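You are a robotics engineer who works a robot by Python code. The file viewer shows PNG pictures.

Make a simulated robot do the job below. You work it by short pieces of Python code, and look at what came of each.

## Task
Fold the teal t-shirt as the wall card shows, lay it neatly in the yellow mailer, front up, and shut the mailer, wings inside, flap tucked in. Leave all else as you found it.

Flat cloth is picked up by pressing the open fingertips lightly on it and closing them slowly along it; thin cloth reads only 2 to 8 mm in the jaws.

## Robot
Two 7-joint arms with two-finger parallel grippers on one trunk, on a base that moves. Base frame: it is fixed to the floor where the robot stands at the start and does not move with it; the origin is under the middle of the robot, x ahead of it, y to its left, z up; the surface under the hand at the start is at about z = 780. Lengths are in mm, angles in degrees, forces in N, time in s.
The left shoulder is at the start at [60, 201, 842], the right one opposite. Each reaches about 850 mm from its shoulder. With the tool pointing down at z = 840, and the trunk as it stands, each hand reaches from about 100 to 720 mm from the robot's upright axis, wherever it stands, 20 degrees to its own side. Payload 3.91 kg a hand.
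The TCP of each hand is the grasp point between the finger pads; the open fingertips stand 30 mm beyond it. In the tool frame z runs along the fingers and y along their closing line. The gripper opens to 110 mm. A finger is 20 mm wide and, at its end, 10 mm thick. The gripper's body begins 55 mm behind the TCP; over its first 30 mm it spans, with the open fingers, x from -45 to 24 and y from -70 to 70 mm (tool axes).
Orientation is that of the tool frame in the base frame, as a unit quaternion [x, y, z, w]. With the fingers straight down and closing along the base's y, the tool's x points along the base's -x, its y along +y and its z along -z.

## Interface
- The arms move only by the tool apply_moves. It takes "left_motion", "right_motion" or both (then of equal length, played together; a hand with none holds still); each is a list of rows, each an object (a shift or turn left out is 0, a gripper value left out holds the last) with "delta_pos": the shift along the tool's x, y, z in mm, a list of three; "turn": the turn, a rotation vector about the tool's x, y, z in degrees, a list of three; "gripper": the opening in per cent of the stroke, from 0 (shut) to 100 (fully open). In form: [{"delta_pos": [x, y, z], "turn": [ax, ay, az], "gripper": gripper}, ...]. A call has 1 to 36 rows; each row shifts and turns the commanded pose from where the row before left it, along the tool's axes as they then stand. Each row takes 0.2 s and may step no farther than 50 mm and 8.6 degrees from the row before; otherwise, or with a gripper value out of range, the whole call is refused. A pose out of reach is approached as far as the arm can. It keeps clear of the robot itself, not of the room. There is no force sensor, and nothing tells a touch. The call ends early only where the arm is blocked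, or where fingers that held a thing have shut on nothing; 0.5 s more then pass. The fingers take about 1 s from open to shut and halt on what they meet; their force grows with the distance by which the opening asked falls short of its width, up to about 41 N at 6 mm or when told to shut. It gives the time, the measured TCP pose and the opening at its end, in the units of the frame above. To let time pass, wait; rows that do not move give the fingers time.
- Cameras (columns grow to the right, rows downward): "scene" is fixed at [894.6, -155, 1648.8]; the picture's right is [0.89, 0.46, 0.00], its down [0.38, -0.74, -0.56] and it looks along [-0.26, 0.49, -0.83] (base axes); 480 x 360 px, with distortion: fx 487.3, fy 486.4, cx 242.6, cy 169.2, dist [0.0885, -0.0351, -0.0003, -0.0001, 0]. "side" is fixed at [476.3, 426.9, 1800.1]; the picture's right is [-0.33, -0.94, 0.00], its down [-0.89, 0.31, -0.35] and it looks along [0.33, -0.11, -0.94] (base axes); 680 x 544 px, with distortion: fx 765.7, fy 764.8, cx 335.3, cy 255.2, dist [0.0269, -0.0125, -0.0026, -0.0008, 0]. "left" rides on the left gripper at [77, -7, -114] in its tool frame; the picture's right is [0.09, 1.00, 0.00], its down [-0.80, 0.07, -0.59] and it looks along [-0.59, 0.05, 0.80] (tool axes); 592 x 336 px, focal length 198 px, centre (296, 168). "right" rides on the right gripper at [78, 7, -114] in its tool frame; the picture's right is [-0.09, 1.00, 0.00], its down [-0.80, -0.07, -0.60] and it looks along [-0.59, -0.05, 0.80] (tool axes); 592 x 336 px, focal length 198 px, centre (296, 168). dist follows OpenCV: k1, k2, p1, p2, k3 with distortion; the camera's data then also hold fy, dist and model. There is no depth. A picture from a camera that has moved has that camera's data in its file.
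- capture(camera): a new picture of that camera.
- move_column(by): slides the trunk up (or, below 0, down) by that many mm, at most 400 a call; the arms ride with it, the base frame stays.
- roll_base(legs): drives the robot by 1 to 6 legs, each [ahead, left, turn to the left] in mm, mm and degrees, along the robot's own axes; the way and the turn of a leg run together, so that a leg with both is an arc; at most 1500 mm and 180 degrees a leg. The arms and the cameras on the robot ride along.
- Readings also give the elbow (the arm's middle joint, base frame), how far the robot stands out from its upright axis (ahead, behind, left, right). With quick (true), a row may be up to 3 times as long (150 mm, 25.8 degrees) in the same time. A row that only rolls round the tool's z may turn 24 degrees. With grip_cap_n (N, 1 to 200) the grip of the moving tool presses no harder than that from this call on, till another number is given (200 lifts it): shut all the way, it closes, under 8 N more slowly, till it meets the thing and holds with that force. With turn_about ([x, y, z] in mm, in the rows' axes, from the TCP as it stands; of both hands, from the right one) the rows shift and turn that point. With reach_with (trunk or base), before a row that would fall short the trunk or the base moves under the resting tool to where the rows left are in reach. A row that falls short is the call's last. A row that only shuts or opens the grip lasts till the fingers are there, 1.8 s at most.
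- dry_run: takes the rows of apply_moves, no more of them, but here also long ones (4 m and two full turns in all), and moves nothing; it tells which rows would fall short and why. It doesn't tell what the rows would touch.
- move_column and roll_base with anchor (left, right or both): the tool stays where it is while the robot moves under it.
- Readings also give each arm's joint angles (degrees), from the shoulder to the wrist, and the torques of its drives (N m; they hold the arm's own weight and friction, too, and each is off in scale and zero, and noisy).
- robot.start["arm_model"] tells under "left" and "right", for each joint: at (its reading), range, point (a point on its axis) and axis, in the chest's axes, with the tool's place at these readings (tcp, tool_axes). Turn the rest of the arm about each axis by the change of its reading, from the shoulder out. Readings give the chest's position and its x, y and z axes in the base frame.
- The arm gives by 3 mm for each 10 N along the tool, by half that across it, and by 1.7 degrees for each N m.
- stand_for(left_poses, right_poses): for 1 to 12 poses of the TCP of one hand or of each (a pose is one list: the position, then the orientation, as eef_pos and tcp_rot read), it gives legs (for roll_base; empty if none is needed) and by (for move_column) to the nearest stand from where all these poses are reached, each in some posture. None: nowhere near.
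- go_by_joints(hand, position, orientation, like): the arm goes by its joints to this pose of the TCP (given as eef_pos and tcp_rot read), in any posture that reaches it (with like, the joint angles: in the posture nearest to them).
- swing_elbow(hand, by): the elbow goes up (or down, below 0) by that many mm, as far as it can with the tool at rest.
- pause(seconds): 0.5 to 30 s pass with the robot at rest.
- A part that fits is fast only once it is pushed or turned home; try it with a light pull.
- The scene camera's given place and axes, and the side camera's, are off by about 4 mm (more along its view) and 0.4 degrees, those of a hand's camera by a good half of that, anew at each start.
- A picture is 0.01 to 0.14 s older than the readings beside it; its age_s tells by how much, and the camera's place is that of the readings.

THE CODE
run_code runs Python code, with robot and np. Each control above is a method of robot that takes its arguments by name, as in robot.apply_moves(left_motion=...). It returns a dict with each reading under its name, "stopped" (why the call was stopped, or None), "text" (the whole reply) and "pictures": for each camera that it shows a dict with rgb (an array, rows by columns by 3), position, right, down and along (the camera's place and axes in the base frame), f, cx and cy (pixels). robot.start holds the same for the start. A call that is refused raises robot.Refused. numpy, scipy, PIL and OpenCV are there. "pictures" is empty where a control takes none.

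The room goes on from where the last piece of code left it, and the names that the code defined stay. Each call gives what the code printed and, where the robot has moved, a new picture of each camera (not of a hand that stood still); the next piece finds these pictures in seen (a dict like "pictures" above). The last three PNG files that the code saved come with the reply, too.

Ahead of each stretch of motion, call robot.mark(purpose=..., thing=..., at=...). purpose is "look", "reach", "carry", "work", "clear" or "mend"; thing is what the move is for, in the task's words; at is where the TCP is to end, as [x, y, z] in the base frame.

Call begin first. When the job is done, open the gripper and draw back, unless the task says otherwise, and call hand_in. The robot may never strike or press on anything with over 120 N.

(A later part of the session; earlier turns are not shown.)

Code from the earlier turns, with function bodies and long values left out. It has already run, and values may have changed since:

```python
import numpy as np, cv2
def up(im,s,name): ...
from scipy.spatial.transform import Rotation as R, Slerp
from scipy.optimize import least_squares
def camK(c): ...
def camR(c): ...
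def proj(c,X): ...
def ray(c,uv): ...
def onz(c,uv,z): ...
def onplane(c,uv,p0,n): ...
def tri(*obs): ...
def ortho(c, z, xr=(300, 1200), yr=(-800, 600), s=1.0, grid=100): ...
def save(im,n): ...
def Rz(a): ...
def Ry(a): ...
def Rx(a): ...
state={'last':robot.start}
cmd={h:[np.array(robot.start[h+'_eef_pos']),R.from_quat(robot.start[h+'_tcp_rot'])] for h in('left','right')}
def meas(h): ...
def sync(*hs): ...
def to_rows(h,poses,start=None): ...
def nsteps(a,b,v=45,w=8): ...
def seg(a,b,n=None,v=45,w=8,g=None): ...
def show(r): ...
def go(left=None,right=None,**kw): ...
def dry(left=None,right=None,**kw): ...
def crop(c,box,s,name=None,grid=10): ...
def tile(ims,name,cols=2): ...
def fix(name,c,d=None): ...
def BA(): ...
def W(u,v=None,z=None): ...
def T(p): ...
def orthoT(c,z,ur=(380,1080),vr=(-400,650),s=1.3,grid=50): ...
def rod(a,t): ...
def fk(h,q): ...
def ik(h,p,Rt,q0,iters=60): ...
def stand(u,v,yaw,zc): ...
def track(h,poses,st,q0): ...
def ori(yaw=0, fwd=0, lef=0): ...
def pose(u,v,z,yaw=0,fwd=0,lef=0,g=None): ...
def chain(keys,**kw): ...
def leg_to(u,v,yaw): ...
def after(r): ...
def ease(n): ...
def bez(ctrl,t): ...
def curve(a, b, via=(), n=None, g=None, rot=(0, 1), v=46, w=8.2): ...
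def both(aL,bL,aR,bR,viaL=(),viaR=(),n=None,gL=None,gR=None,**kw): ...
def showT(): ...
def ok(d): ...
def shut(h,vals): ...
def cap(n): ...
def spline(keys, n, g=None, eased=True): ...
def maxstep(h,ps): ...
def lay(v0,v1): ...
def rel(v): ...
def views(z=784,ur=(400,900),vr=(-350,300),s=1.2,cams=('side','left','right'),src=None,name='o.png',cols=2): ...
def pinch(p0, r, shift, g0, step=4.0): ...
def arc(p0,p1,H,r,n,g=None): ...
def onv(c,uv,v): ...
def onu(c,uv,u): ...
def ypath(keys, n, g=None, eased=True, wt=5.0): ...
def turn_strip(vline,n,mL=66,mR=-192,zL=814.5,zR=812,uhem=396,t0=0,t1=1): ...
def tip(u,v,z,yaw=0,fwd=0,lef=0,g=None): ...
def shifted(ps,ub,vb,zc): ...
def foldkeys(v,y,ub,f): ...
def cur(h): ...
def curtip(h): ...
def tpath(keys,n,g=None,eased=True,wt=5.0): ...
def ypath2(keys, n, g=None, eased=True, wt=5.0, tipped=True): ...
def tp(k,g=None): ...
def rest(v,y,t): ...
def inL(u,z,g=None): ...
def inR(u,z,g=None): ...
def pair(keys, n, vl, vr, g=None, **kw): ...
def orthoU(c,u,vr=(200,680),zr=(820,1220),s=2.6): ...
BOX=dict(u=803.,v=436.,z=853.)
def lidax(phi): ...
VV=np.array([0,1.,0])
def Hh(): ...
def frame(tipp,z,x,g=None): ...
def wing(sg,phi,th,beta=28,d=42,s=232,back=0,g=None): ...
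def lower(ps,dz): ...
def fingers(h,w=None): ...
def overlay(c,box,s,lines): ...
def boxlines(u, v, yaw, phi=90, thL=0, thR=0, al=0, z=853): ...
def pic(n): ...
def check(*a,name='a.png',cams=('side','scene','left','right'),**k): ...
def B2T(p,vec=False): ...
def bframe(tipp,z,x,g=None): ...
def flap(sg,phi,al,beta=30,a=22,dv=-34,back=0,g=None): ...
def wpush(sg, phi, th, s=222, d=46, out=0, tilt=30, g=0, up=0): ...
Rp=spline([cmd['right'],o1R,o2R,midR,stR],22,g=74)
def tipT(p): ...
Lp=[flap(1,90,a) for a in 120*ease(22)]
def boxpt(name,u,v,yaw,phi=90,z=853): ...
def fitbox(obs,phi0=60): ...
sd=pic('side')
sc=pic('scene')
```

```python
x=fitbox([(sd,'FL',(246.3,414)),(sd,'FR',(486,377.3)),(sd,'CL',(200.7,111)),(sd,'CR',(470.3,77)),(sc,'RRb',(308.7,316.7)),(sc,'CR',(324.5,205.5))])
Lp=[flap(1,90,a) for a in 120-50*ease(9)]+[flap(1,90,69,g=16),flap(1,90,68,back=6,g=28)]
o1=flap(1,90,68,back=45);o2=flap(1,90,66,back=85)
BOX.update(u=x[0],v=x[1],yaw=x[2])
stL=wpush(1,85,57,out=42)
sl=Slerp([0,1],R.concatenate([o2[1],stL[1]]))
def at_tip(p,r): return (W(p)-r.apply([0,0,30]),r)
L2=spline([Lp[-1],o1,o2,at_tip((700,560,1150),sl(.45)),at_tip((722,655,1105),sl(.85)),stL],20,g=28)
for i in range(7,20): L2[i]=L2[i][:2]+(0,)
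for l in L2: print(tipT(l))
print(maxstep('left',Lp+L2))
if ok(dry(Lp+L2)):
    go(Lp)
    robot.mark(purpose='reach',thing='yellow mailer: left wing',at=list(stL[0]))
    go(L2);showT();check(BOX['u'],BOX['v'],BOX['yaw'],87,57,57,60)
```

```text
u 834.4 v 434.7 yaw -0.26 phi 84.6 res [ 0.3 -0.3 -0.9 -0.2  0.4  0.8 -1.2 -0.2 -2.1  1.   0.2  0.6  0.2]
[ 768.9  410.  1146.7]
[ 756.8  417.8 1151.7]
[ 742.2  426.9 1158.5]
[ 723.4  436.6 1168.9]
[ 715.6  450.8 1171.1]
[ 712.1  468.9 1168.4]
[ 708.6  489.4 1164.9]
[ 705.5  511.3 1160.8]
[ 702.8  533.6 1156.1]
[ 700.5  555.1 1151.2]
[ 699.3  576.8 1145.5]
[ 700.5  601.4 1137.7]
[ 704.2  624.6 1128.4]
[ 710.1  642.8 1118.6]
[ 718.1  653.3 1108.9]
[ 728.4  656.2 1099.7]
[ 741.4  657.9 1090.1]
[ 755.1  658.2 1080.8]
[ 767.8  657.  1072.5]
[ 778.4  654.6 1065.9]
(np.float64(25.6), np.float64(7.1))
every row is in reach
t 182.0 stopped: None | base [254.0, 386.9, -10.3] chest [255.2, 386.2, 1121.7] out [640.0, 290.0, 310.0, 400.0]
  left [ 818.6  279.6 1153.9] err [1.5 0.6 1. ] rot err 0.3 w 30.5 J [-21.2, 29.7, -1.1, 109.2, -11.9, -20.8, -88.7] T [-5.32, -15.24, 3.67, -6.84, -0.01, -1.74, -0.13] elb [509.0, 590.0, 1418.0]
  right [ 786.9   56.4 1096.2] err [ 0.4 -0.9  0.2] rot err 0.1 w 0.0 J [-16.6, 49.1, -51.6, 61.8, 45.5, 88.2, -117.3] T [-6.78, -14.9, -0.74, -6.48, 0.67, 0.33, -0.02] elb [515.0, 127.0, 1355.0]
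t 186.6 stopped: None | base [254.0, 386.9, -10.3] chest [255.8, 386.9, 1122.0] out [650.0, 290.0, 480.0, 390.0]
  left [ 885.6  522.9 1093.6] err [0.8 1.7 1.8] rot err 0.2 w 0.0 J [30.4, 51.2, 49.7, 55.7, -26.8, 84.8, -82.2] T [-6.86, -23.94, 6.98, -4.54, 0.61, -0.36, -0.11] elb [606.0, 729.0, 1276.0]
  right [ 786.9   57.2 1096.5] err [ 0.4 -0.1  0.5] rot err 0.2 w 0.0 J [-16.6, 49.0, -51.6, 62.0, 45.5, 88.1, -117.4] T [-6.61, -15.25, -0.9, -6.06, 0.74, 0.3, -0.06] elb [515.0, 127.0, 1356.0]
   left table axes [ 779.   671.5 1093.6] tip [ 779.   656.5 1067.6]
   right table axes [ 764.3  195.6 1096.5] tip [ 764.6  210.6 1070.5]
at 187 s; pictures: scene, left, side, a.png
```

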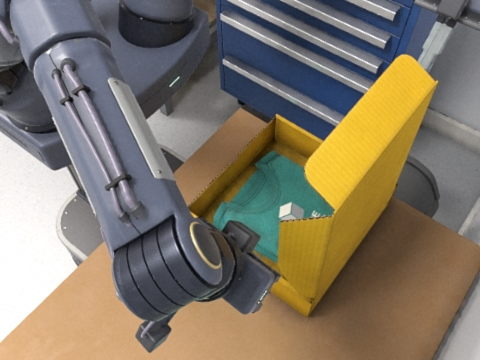

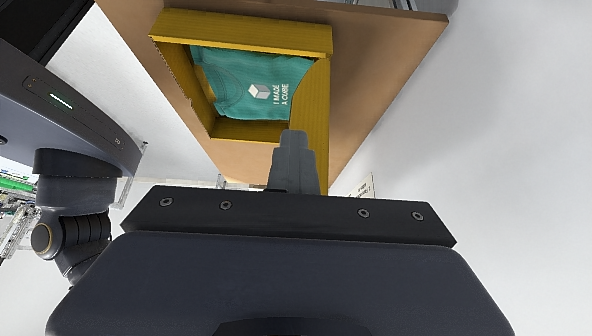

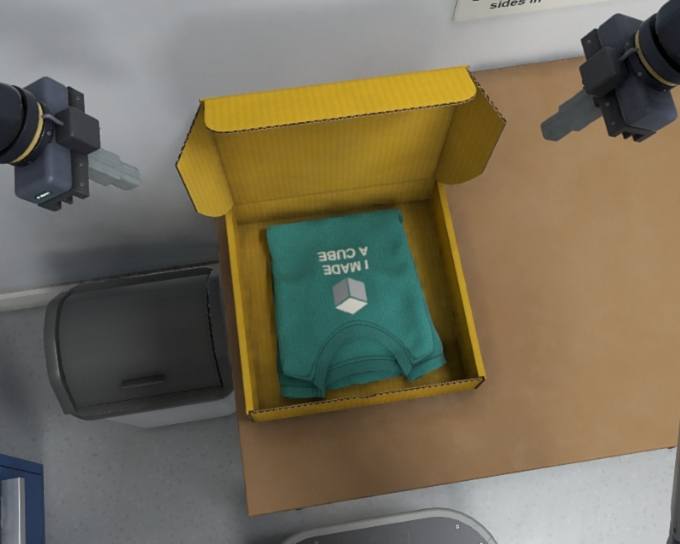

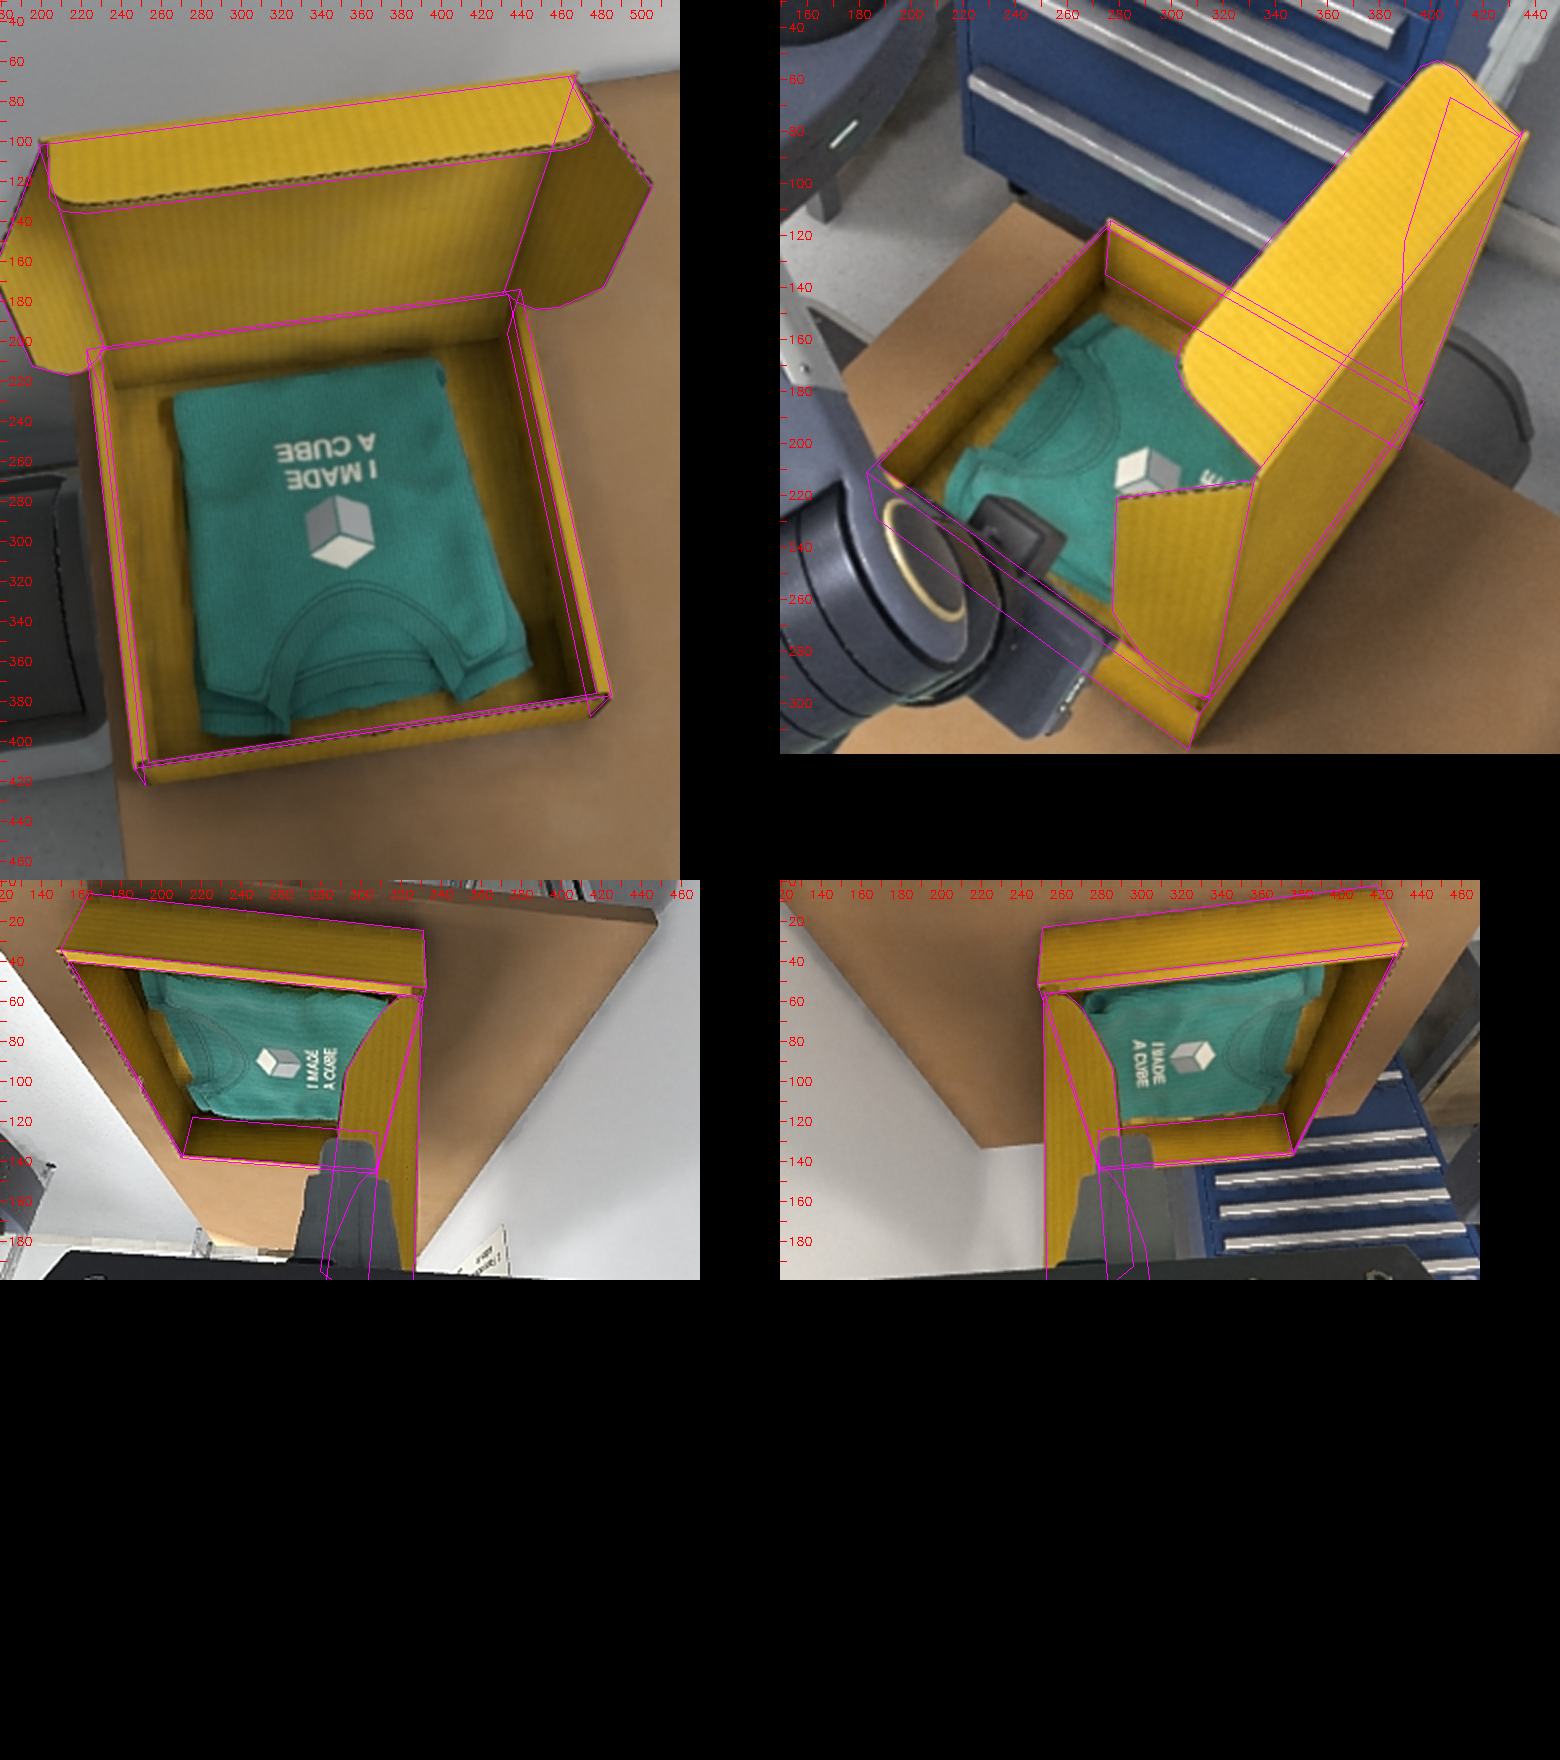

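```python
BOX.update(u=834.8,v=434.7,yaw=-0.3)
robot.mark(purpose='work',thing='yellow mailer: wings in, lid down',at=list(wpush(1,20,100)[0]))
def sidepath(sg):
    h='left' if sg>0 else 'right'
    a=curve(cmd[h],wpush(sg,87,57,out=4),n=5)
    s=ease(12);b=[wpush(sg,87-9*t,57+43*t) for t in s]
    c=[wpush(sg,78-16*t,100) for t in ease(6)]
    return a+b+c
Lp=sidepath(1);Rp=sidepath(-1);print(maxstep('left',Lp),maxstep('right',Rp))
if ok(dry(Lp+[wpush(1,p,100) for p in(45,30,18)],Rp+[wpush(-1,p,100) for p in(45,30,18)])):
    go(Lp,Rp);showT();check(BOX['u'],BOX['v'],BOX['yaw'],62,100,100,57)
```

```text
(np.float64(13.1), np.float64(0.0)) (np.float64(13.1), np.float64(0.1))
every row is in reach
t 191.7 stopped: None | base [254.0, 386.9, -10.3] chest [255.1, 387.2, 1121.4] out [570.0, 290.0, 500.0, 310.0]
  left [ 786.3  461.3 1050.4] err [1.3 1.7 1.8] rot err 0.3 w 0.0 J [36.8, 42.8, 52.4, 88.4, -25.8, 63.0, -71.8] T [-6.33, -18.57, 7.74, -4.27, 0.67, -0.62, -0.12] elb [567.0, 753.0, 1307.0]
  right [ 728.5  153.1 1049.3] err [0.4 0.1 0.7] rot err 0.3 w 0.0 J [-32.6, 43.5, -52.4, 89.5, 46.1, 70.3, -121.0] T [-5.41, -10.31, 0.89, -6.16, 0.67, 0.6, 0.07] elb [475.0, 176.0, 1395.0]
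   left table axes [ 692.2  593.3 1050.4] tip [ 692.3  578.3 1024.4]
   right table axes [ 689.9  279.7 1049.3] tip [ 690.   294.6 1023.3]
at 192 s; pictures: scene, right, left, side, a.png
```

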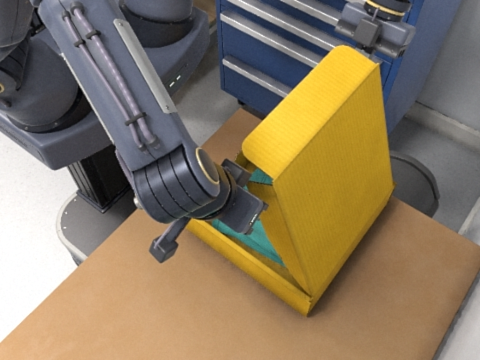

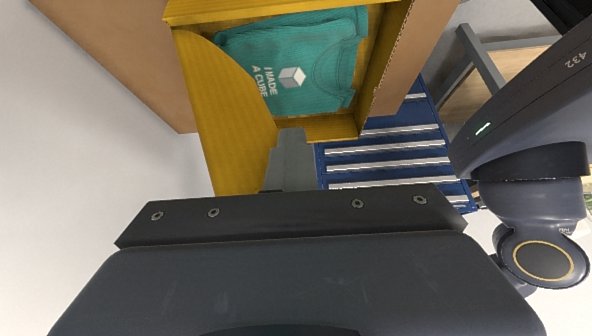

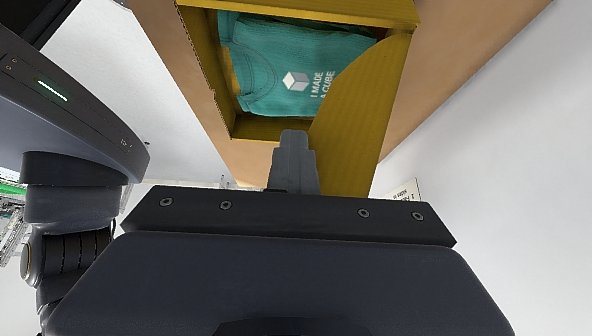

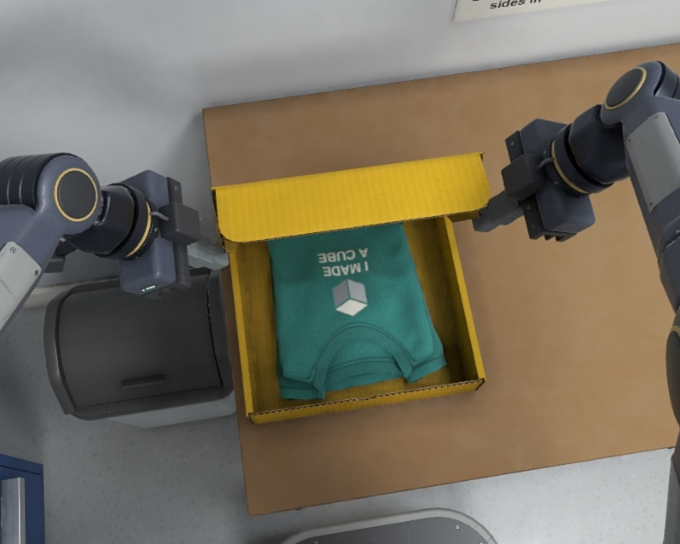

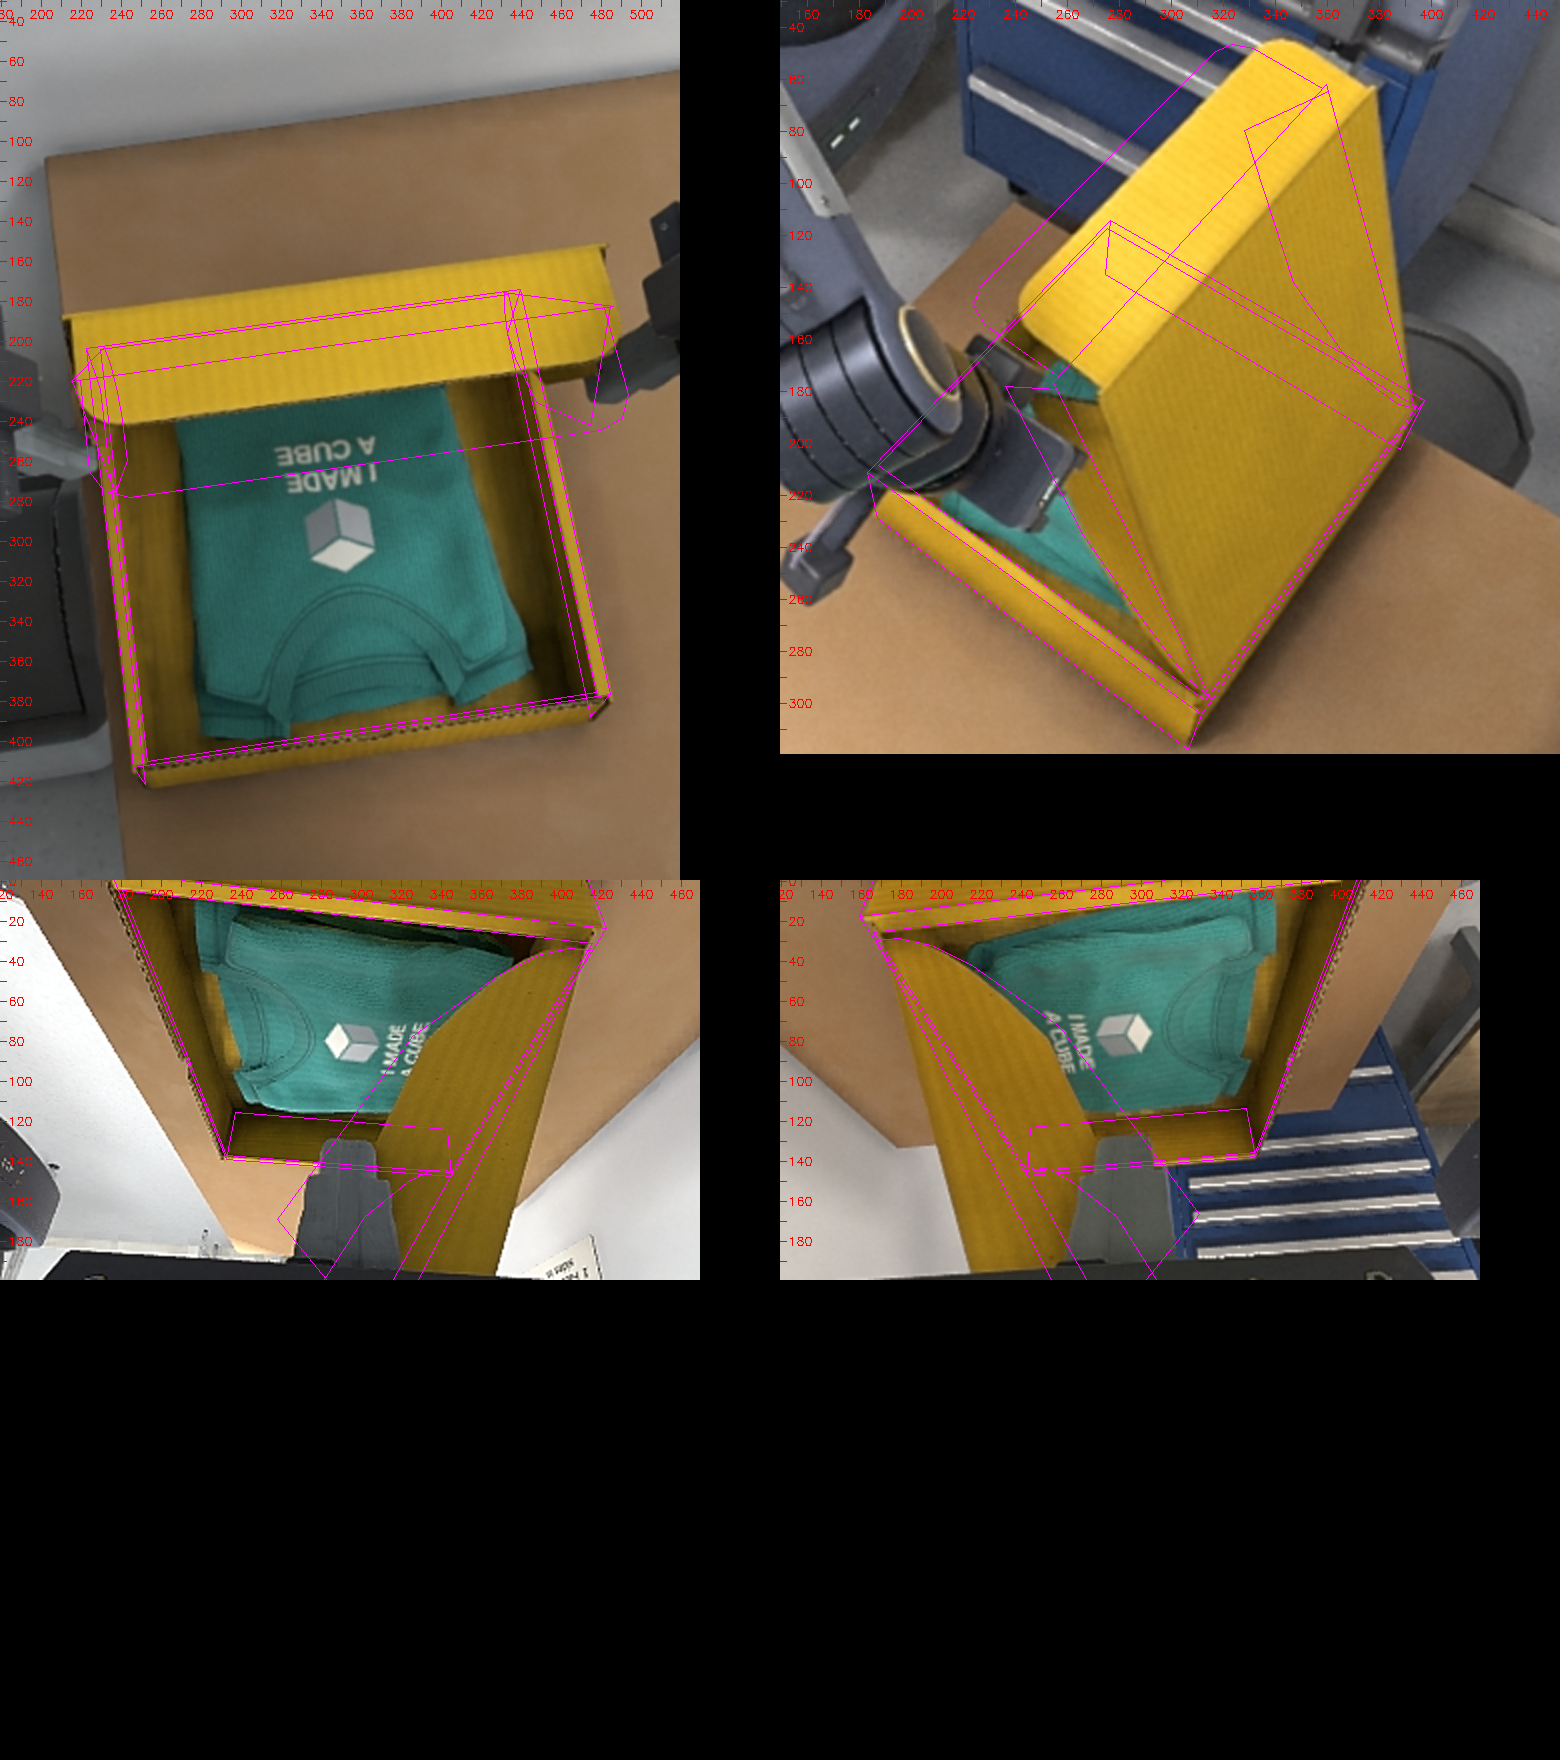

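```python
showT()
print(BOX)
```

```text
   left table axes [ 692.2  593.3 1050.4] tip [ 692.3  578.3 1024.4]
   right table axes [ 689.9  279.7 1049.3] tip [ 690.   294.6 1023.3]
{'u': 834.8, 'v': 434.7, 'z': 853.0, 'yaw': -0.3}
at 192 s; pictures: none, as the robot has not moved
```

```python
cs={n:pic(n) for n in ['side','scene','left','right']}
a=crop(cs['side'],(180,30,520,470),2.2)
b=crop(cs['scene'],(150,30,450,320),3.2)
tile([a,b],'a.png')
tile([cv2.resize(cs['left']['rgb'],None,fx=2,fy=2,interpolation=cv2.INTER_CUBIC),cv2.resize(cs['right']['rgb'],None,fx=2,fy=2,interpolation=cv2.INTER_CUBIC)],'b.png',1)
print(state['last']['text'])
```

```text
clock: 191.7
left_eef_pos: [786.3, 461.3, 1050.4]
left_tcp_rot: [0.742, 0.619, -0.197, 0.167]
left_gripper_width: 0.0
left_joint angles: [36.8, 42.8, 52.4, 88.4, -25.8, 63.0, -71.8]
left_joint torques: [-6.33, -18.57, 7.74, -4.27, 0.67, -0.62, -0.12]
left_elbow: [567.0, 753.0, 1307.0]
right_eef_pos: [728.5, 153.1, 1049.3]
right_tcp_rot: [-0.616, 0.744, 0.165, 0.198]
right_gripper_width: 0.0
right_joint angles: [-32.6, 43.5, -52.4, 89.5, 46.1, 70.3, -121.0]
right_joint torques: [-5.41, -10.31, 0.89, -6.16, 0.67, 0.6, 0.07]
right_elbow: [475.0, 176.0, 1395.0]
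left joints allow a turn about the tool's z of: [120.0, -300.0]
right joints allow a turn about the tool's z of: [300.0, -130.0]
trunk travel left (down, up): [-566.0, 24.0]
robot x, y, heading: [254.0, 386.9, -10.3]
stands out: [570.0, 290.0, 500.0, 310.0]
chest position: [255.1, 387.2, 1121.4]
chest axes: [[0.984, -0.1783, -0.0021], [0.1783, 0.984, -0.0005], [0.0021, 0.0001, 1.0]]
at 192 s; pictures: a.png, b.png
```

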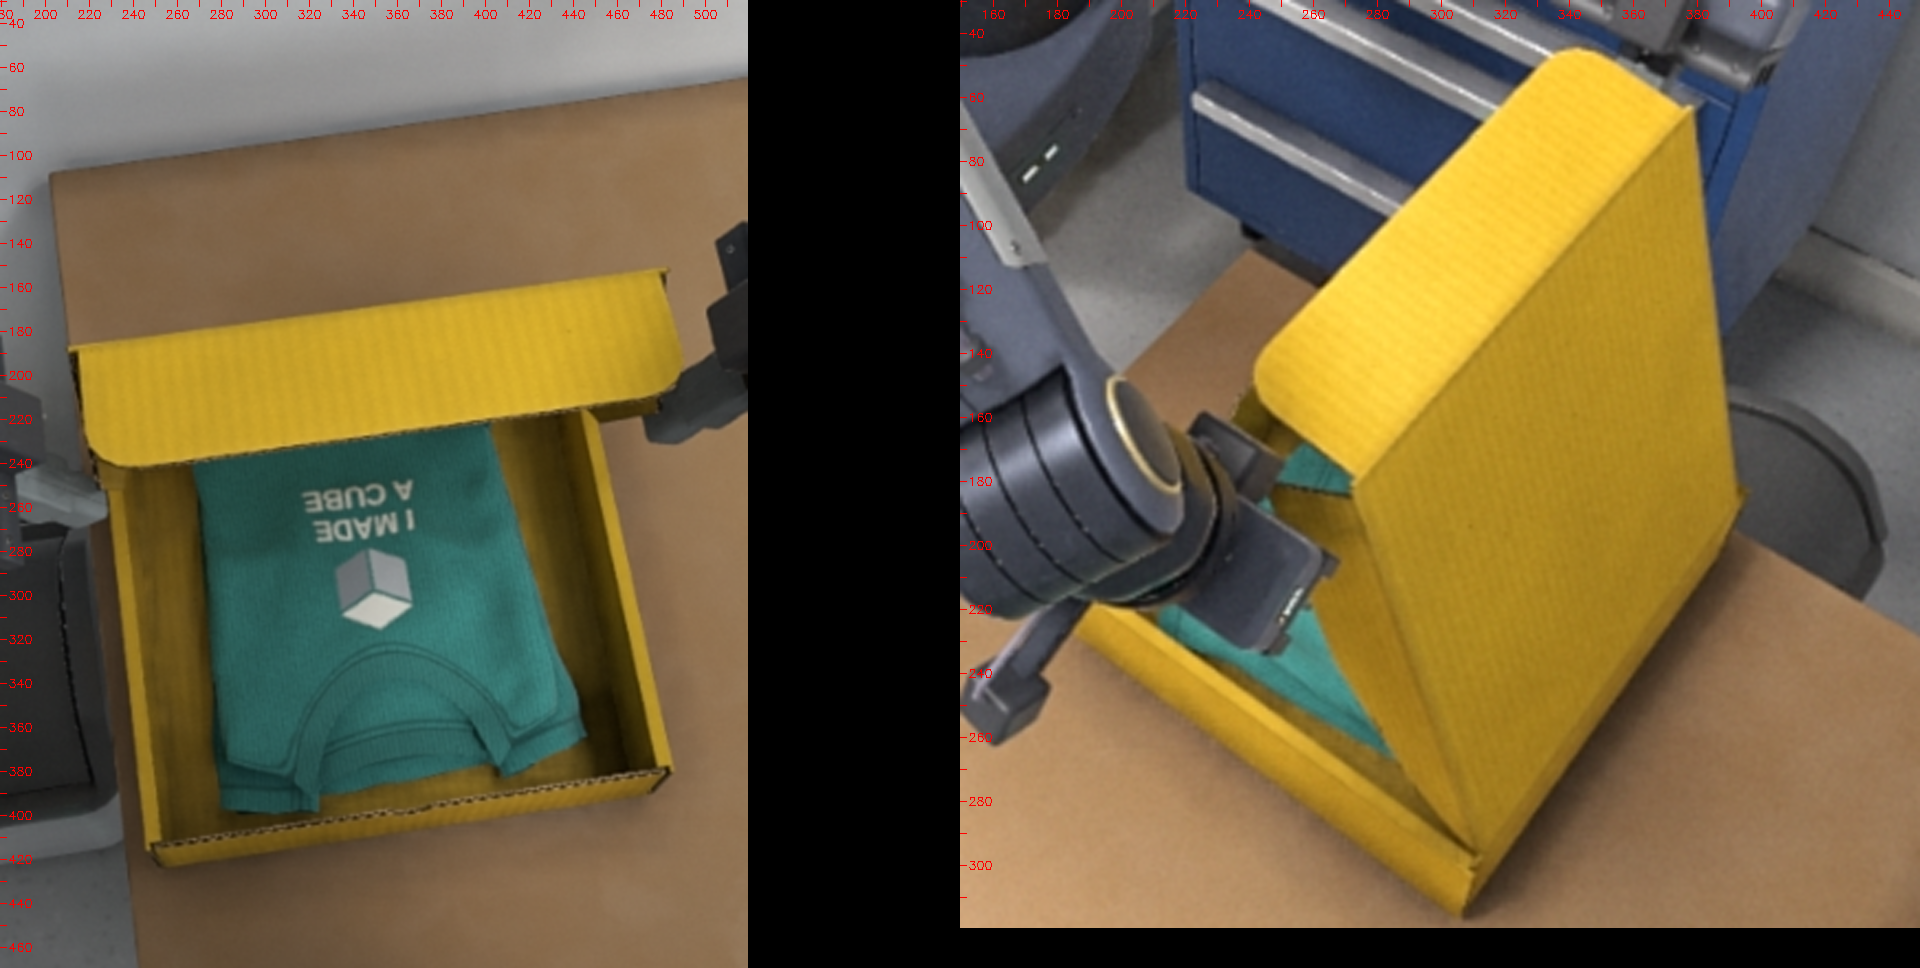

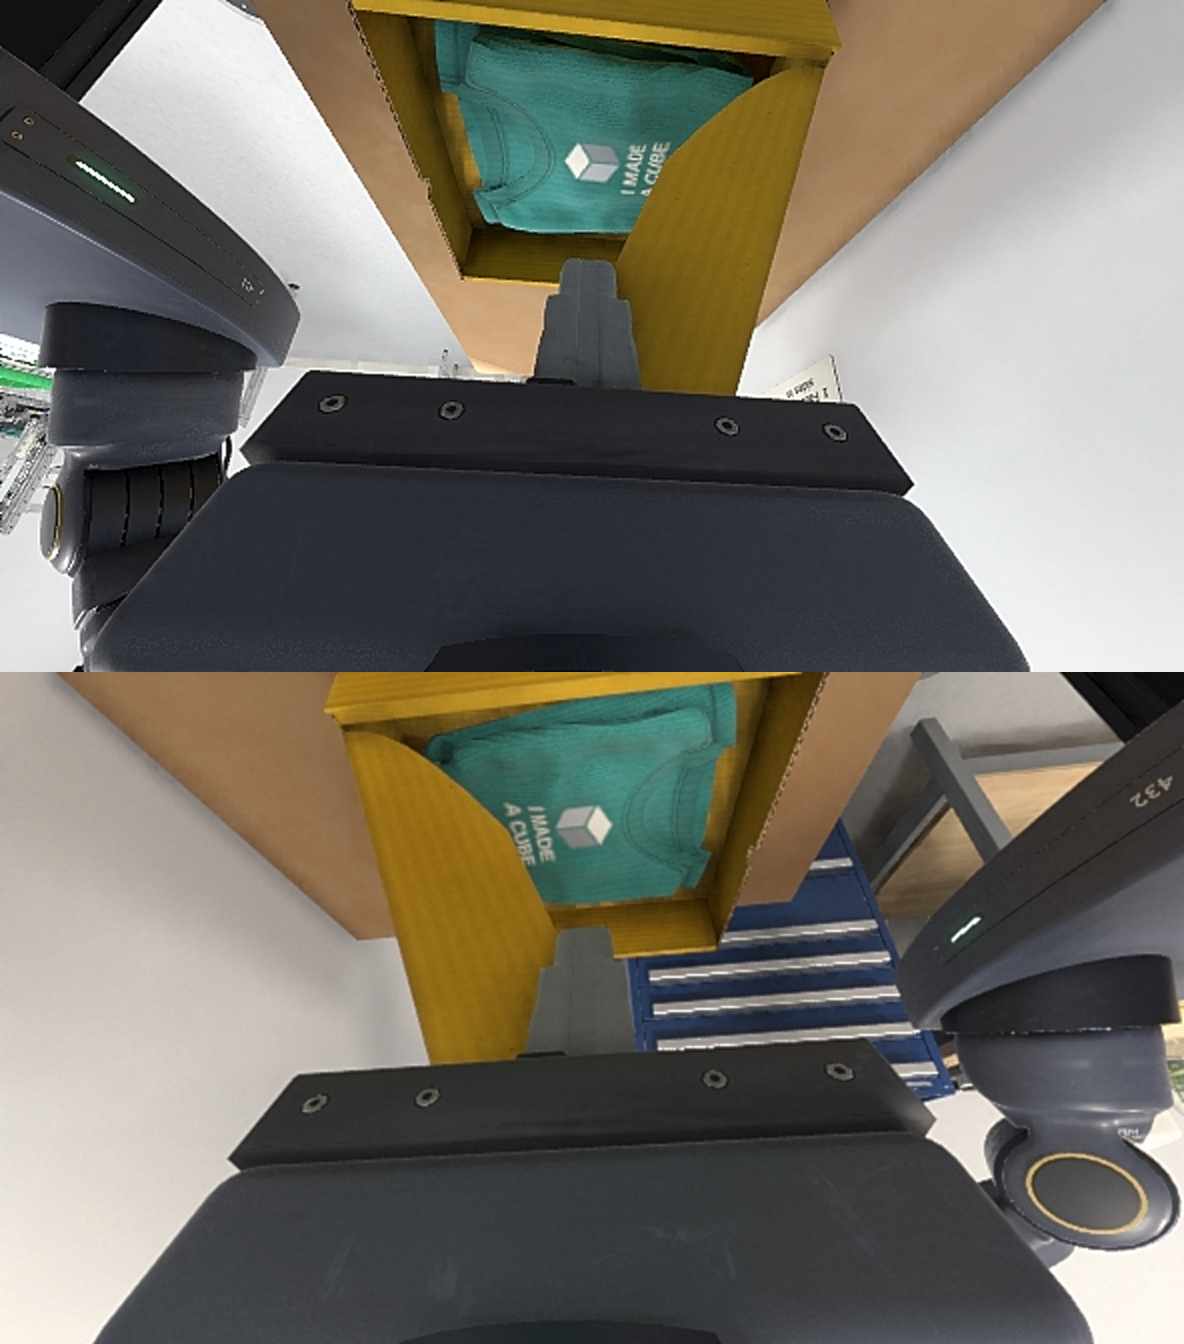

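```python
import linecache
ks=[k for k in linecache.cache if k.startswith('<') or 'piece' in k]
print(ks[-8:])
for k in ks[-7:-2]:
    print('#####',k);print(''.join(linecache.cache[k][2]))
S=cs['side'];C=cs['scene']
x=fitbox([(S,'FL',(249.3,413.9)),(S,'FR',(484.8,379.3)),(S,'CL',(211.6,188.0)),(S,'CR',(483.0,152.5)),(C,'CR',(272.3,181.0)),(C,'CL',(378.5,63)),(C,'RRb',(307.6,316.3))],69)
check(*x,thL=97,thR=97,al=57)
```

```text
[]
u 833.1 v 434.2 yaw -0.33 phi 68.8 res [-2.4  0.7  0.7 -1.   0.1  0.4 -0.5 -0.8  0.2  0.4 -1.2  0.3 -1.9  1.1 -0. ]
at 192 s; pictures: a.png
```

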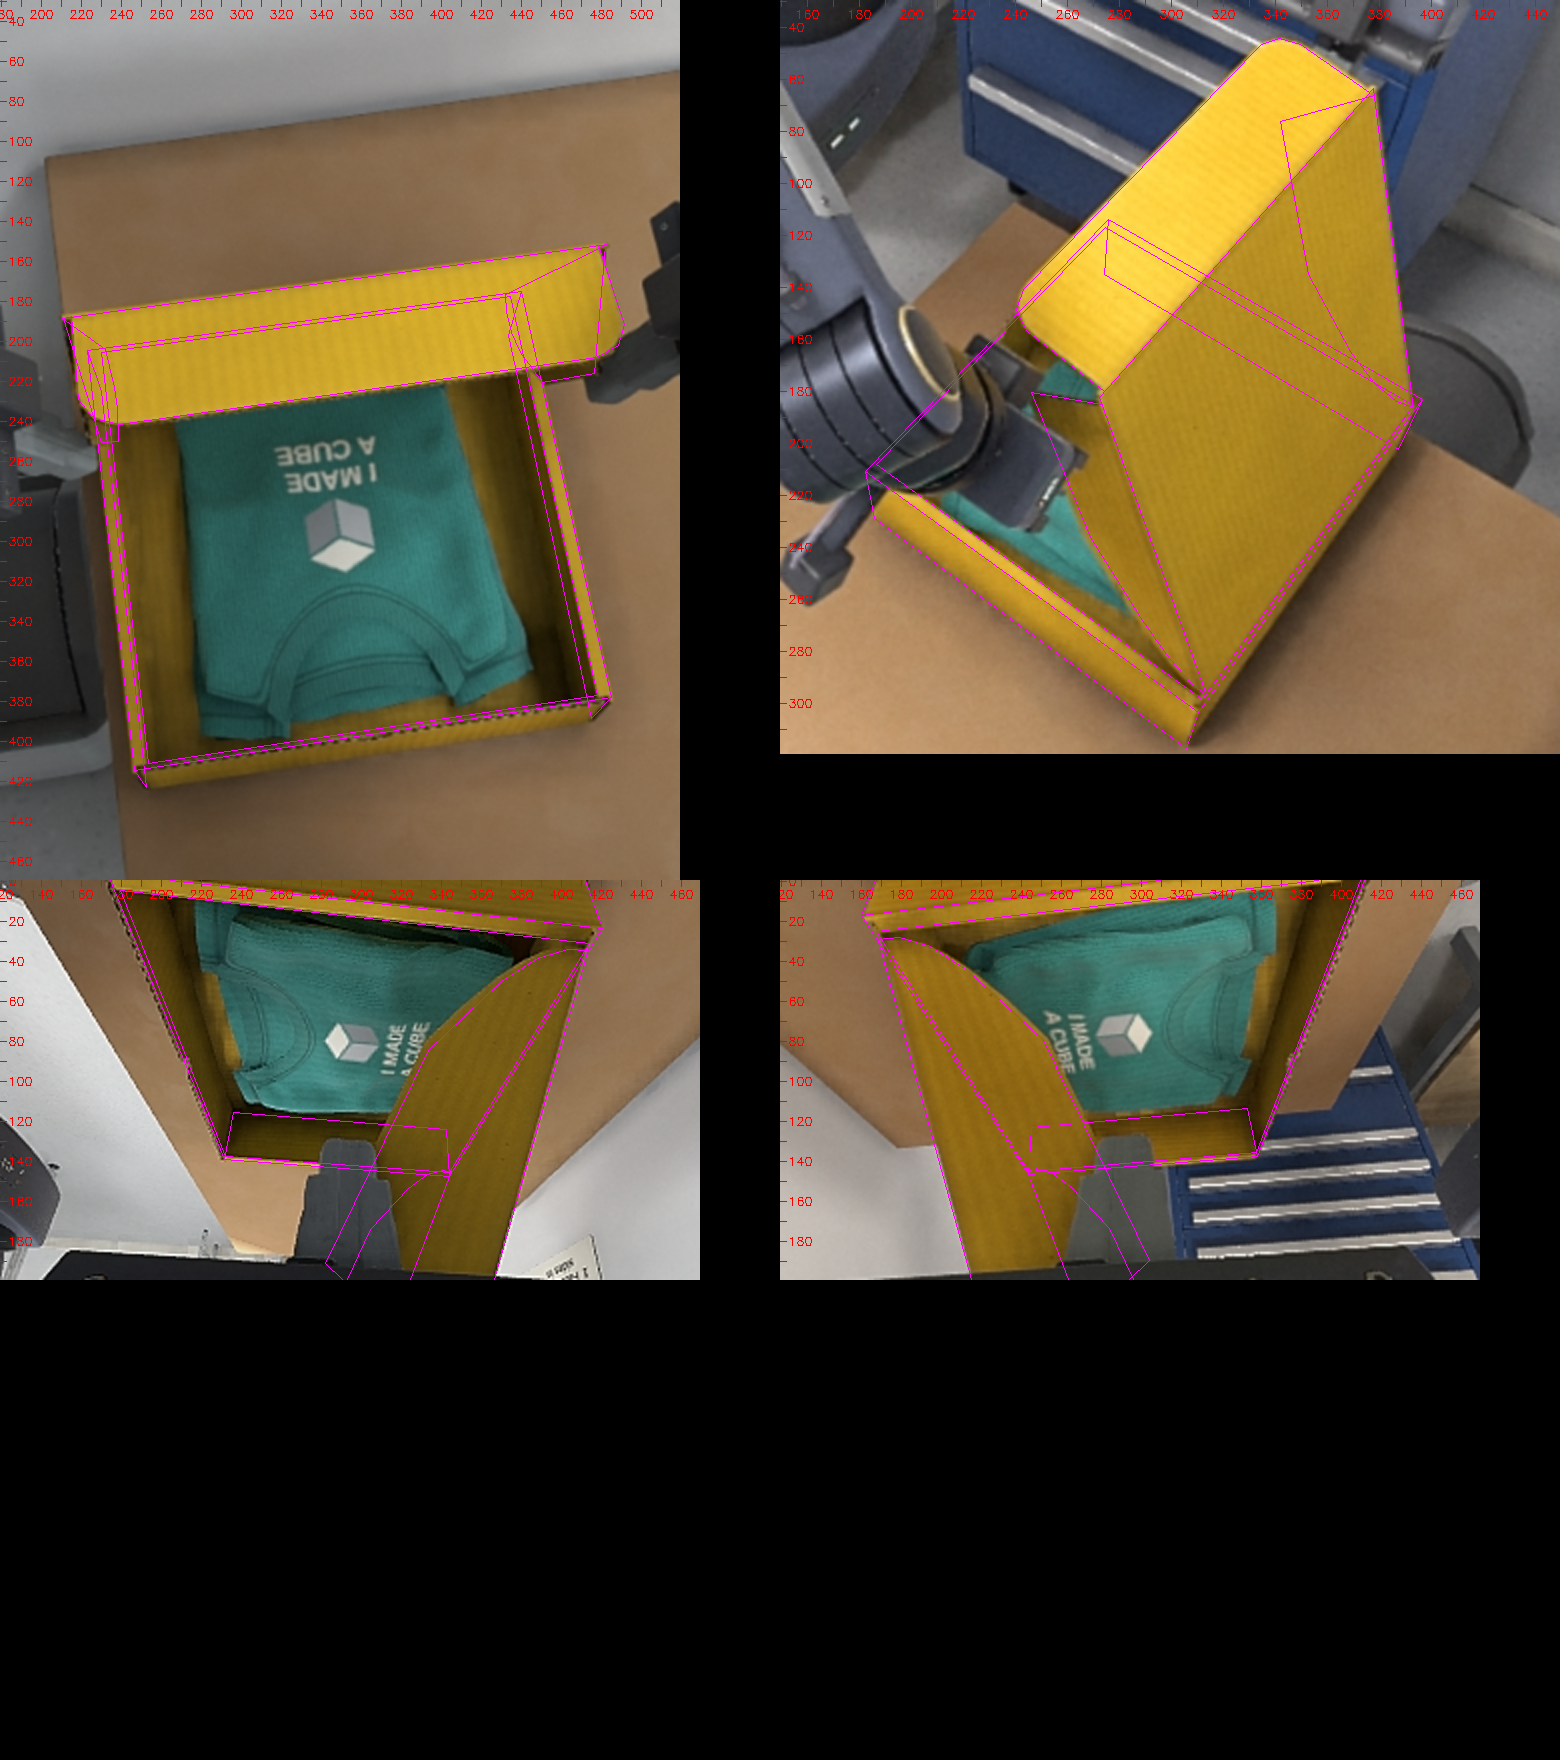

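```python
BOX.update(u=833.1,v=434.2,yaw=-0.33)
fn=wpush.__code__.co_filename;print(fn)
ks=[k for k in linecache.cache if 'lib/python' not in k];print(ks[-12:])
import re
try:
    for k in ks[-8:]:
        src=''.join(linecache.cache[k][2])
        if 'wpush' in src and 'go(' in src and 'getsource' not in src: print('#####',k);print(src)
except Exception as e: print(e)
def T2B(p): return Rz(-BOX['yaw']).apply(np.array(p)-Hh())
for h,sg in(('left',1),('right',-1)):
    p,r=cmd[h];e,n=lidax(68.8)
    for dy in(-10,10):
        q=T2B(T(p+r.apply([-10,dy,30])));print(h,dy,np.round(q,1),'s %.1f d %.1f v-137.5 %.1f'%(q@e,q@n,abs(q[1])-137.5))
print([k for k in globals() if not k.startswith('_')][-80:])
```

```text
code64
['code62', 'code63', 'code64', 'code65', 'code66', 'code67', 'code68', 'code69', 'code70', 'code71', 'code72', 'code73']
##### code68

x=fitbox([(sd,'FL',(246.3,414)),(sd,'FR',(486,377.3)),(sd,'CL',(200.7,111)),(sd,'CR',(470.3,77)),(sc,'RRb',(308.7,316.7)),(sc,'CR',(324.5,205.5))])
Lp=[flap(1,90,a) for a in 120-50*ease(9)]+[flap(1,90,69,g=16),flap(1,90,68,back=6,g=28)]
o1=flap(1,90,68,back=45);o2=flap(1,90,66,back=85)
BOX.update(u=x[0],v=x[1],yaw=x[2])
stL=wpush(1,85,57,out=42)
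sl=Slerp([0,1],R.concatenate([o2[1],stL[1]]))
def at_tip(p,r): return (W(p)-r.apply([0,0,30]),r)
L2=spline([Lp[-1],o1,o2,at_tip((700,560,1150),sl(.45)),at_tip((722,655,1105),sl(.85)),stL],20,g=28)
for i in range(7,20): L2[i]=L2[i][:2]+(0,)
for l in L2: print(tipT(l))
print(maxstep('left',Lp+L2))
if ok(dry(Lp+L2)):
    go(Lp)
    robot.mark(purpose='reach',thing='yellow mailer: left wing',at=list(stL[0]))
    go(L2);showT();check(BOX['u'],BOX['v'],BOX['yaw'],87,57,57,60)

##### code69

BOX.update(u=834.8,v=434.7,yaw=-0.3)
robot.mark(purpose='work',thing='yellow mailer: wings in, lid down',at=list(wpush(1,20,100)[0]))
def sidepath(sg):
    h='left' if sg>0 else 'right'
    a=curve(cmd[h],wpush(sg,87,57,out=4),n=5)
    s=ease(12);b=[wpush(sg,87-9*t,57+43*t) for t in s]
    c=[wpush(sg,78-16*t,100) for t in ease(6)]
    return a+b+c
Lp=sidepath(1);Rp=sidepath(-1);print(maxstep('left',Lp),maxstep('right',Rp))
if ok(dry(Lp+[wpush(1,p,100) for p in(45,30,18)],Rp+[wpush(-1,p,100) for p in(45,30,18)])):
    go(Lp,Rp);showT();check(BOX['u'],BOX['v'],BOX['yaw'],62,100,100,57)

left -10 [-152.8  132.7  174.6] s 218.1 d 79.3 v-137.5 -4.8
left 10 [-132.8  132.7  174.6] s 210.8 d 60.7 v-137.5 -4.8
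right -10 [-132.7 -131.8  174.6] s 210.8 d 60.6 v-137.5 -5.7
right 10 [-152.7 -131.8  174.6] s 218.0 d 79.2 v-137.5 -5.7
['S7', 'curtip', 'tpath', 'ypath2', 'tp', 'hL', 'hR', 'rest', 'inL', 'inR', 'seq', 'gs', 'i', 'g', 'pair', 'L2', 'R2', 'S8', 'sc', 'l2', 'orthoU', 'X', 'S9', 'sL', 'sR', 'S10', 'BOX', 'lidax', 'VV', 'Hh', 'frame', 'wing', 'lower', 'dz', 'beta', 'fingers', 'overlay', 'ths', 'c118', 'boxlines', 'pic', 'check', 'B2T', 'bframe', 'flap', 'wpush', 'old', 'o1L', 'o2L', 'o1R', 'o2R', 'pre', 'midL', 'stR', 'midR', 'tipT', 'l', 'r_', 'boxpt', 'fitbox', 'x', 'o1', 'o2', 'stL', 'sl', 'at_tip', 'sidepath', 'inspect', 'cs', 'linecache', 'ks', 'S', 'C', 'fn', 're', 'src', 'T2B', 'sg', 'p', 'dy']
at 192 s; pictures: none, as the robot has not moved
```

```python
UU=np.array([1.,0,0]);ZZ=np.array([0,0,1.])
def sax(sg,rho=40,b=30,psi=0):
    r,b=np.radians([rho,b]);z=-np.cos(b)*ZZ-np.sin(b)*sg*VV;x0=np.cos(b)*sg*VV-np.sin(b)*ZZ
    x=np.sin(r)*UU+np.cos(r)*x0;a=np.cos(r)*UU-np.sin(r)*x0
    return [Ry(-psi).apply(q) for q in(z,x,a)]
def strad(sg,phi,th,w=55,s=226,rho=40,b=30,psi=None,gap=0,out=0,info=False):
    # far finger on the lid's outer face, near finger on the wing's outer face
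    if psi is None: psi=np.interp(phi,[22,80],[20,0])
    z,x,a=sax(sg,rho,b,psi);e,n=lidax(phi);t=np.radians(th);no=sg*np.sin(t)*VV-np.cos(t)*n
    A=max([a*w/2+k*x for k in(-10,10)],key=lambda p:p@n);B=min([-a*w/2+k*x for k in(-10,10)],key=lambda p:p@no)
    m=np.linalg.solve(np.array([n,no,e]),[-1.5-gap-A@n,1.5+out+no@(sg*137.5*VV)-B@no,s-B@e])
    if info: print('phi',phi,'A s %.0f lat %.0f'%((m+A)@e,abs((m+A)[1])-137.5),'B s %.0f n %.0f lat %.0f z %.0f'%((m+B)@e,(m+B)@n,abs((m+B)[1])-137.5,(m+B)[2]),'mid',np.round(m))
    return bframe(m,z,x,w/1.1)
def apose(sg,u,lat,zz,w,rho,b=30):
    # by the far finger's inner corner
    z,x,a=sax(sg,rho,b,0)
    return bframe(np.array([u,sg*(137.5+lat),zz])-(a*w/2-10*x),z,x,w/1.1)
for ph,th in((87,57),(87,80),(80,100),(69,100),(55,100),(40,100),(30,100),(22,100)): strad(1,ph,th,info=True)
from scipy.interpolate import PchipInterpolator as PI
def relpath(sg,n=14):
    K=np.array([(-142.8,-5.2,174.6,0,0),(-110,18,193,0,0),(-78,38,206,8,4),(-42,54,220,34,22),(4,30,240,55,40)])
    d=np.linalg.norm(np.diff(K[:,:3],axis=0),axis=1)+2*np.abs(np.diff(K[:,4]));s=np.r_[0,np.cumsum(d)];s/=s[-1]
    return [apose(sg,*k) for k in PI(s,K)(np.clip(ease(n),0,1))]
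Lp=relpath(1);Rp=relpath(-1);print(maxstep('left',Lp),maxstep('right',Rp))
for l in Lp: print(tipT(l),l[2])
seq=[(87,57),(80,100),(69,100),(55,100),(40,100),(30,100),(22,100)]
d=dry(Lp+[strad(1,*q) for q in seq],Rp+[strad(-1,*q) for q in seq])
```

```text
phi 87 A s 241 lat -2 B s 226 n 41 lat 29 z 224 mid [-26. 158. 229.]
phi 87 A s 241 lat -22 B s 226 n 41 lat 9 z 224 mid [-26. 138. 229.]
phi 80 A s 236 lat -37 B s 226 n 43 lat -6 z 215 mid [-54. 123. 220.]
phi 69 A s 230 lat -37 B s 226 n 44 lat -6 z 195 mid [-95. 123. 202.]
phi 55 A s 223 lat -37 B s 226 n 44 lat -6 z 160 mid [-139.  123.  169.]
phi 40 A s 215 lat -37 B s 226 n 43 lat -6 z 112 mid [-175.  123.  124.]
phi 30 A s 210 lat -36 B s 226 n 41 lat -6 z 77 mid [-192.  123.   90.]
phi 22 A s 207 lat -36 B s 226 n 40 lat -5 z 48 mid [-200.  123.   62.]
(np.float64(17.5), np.float64(6.3)) (np.float64(17.5), np.float64(6.3))
[ 699.2  581.9 1027.6] 0.0
[ 710.   589.5 1033.8] 0.0
[ 722.6  598.1 1040.3] 0.0
[ 736.1  607.3 1046.5] 1.4680887389686836
[ 748.8  616.4 1052.1] 5.608575852609709
[ 759.1  623.6 1056.7] 10.901421858817251
[ 767.   631.1 1060.2] 18.507222082849257
[ 774.5  637.3 1063.1] 26.5056828699342
[ 783.5  640.  1066.3] 32.789132763462526
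[ 793.   639.5 1069.7] 37.92488559553384
[ 802.2  636.8 1072.9] 42.258256542130034
[ 810.7  632.6 1075.8] 45.711857992134256
[ 818.   627.9 1078.4] 48.278476333966005
[ 823.6  623.7 1080.3] 50.0
every row is in reach
at 192 s; pictures: scene, side
```

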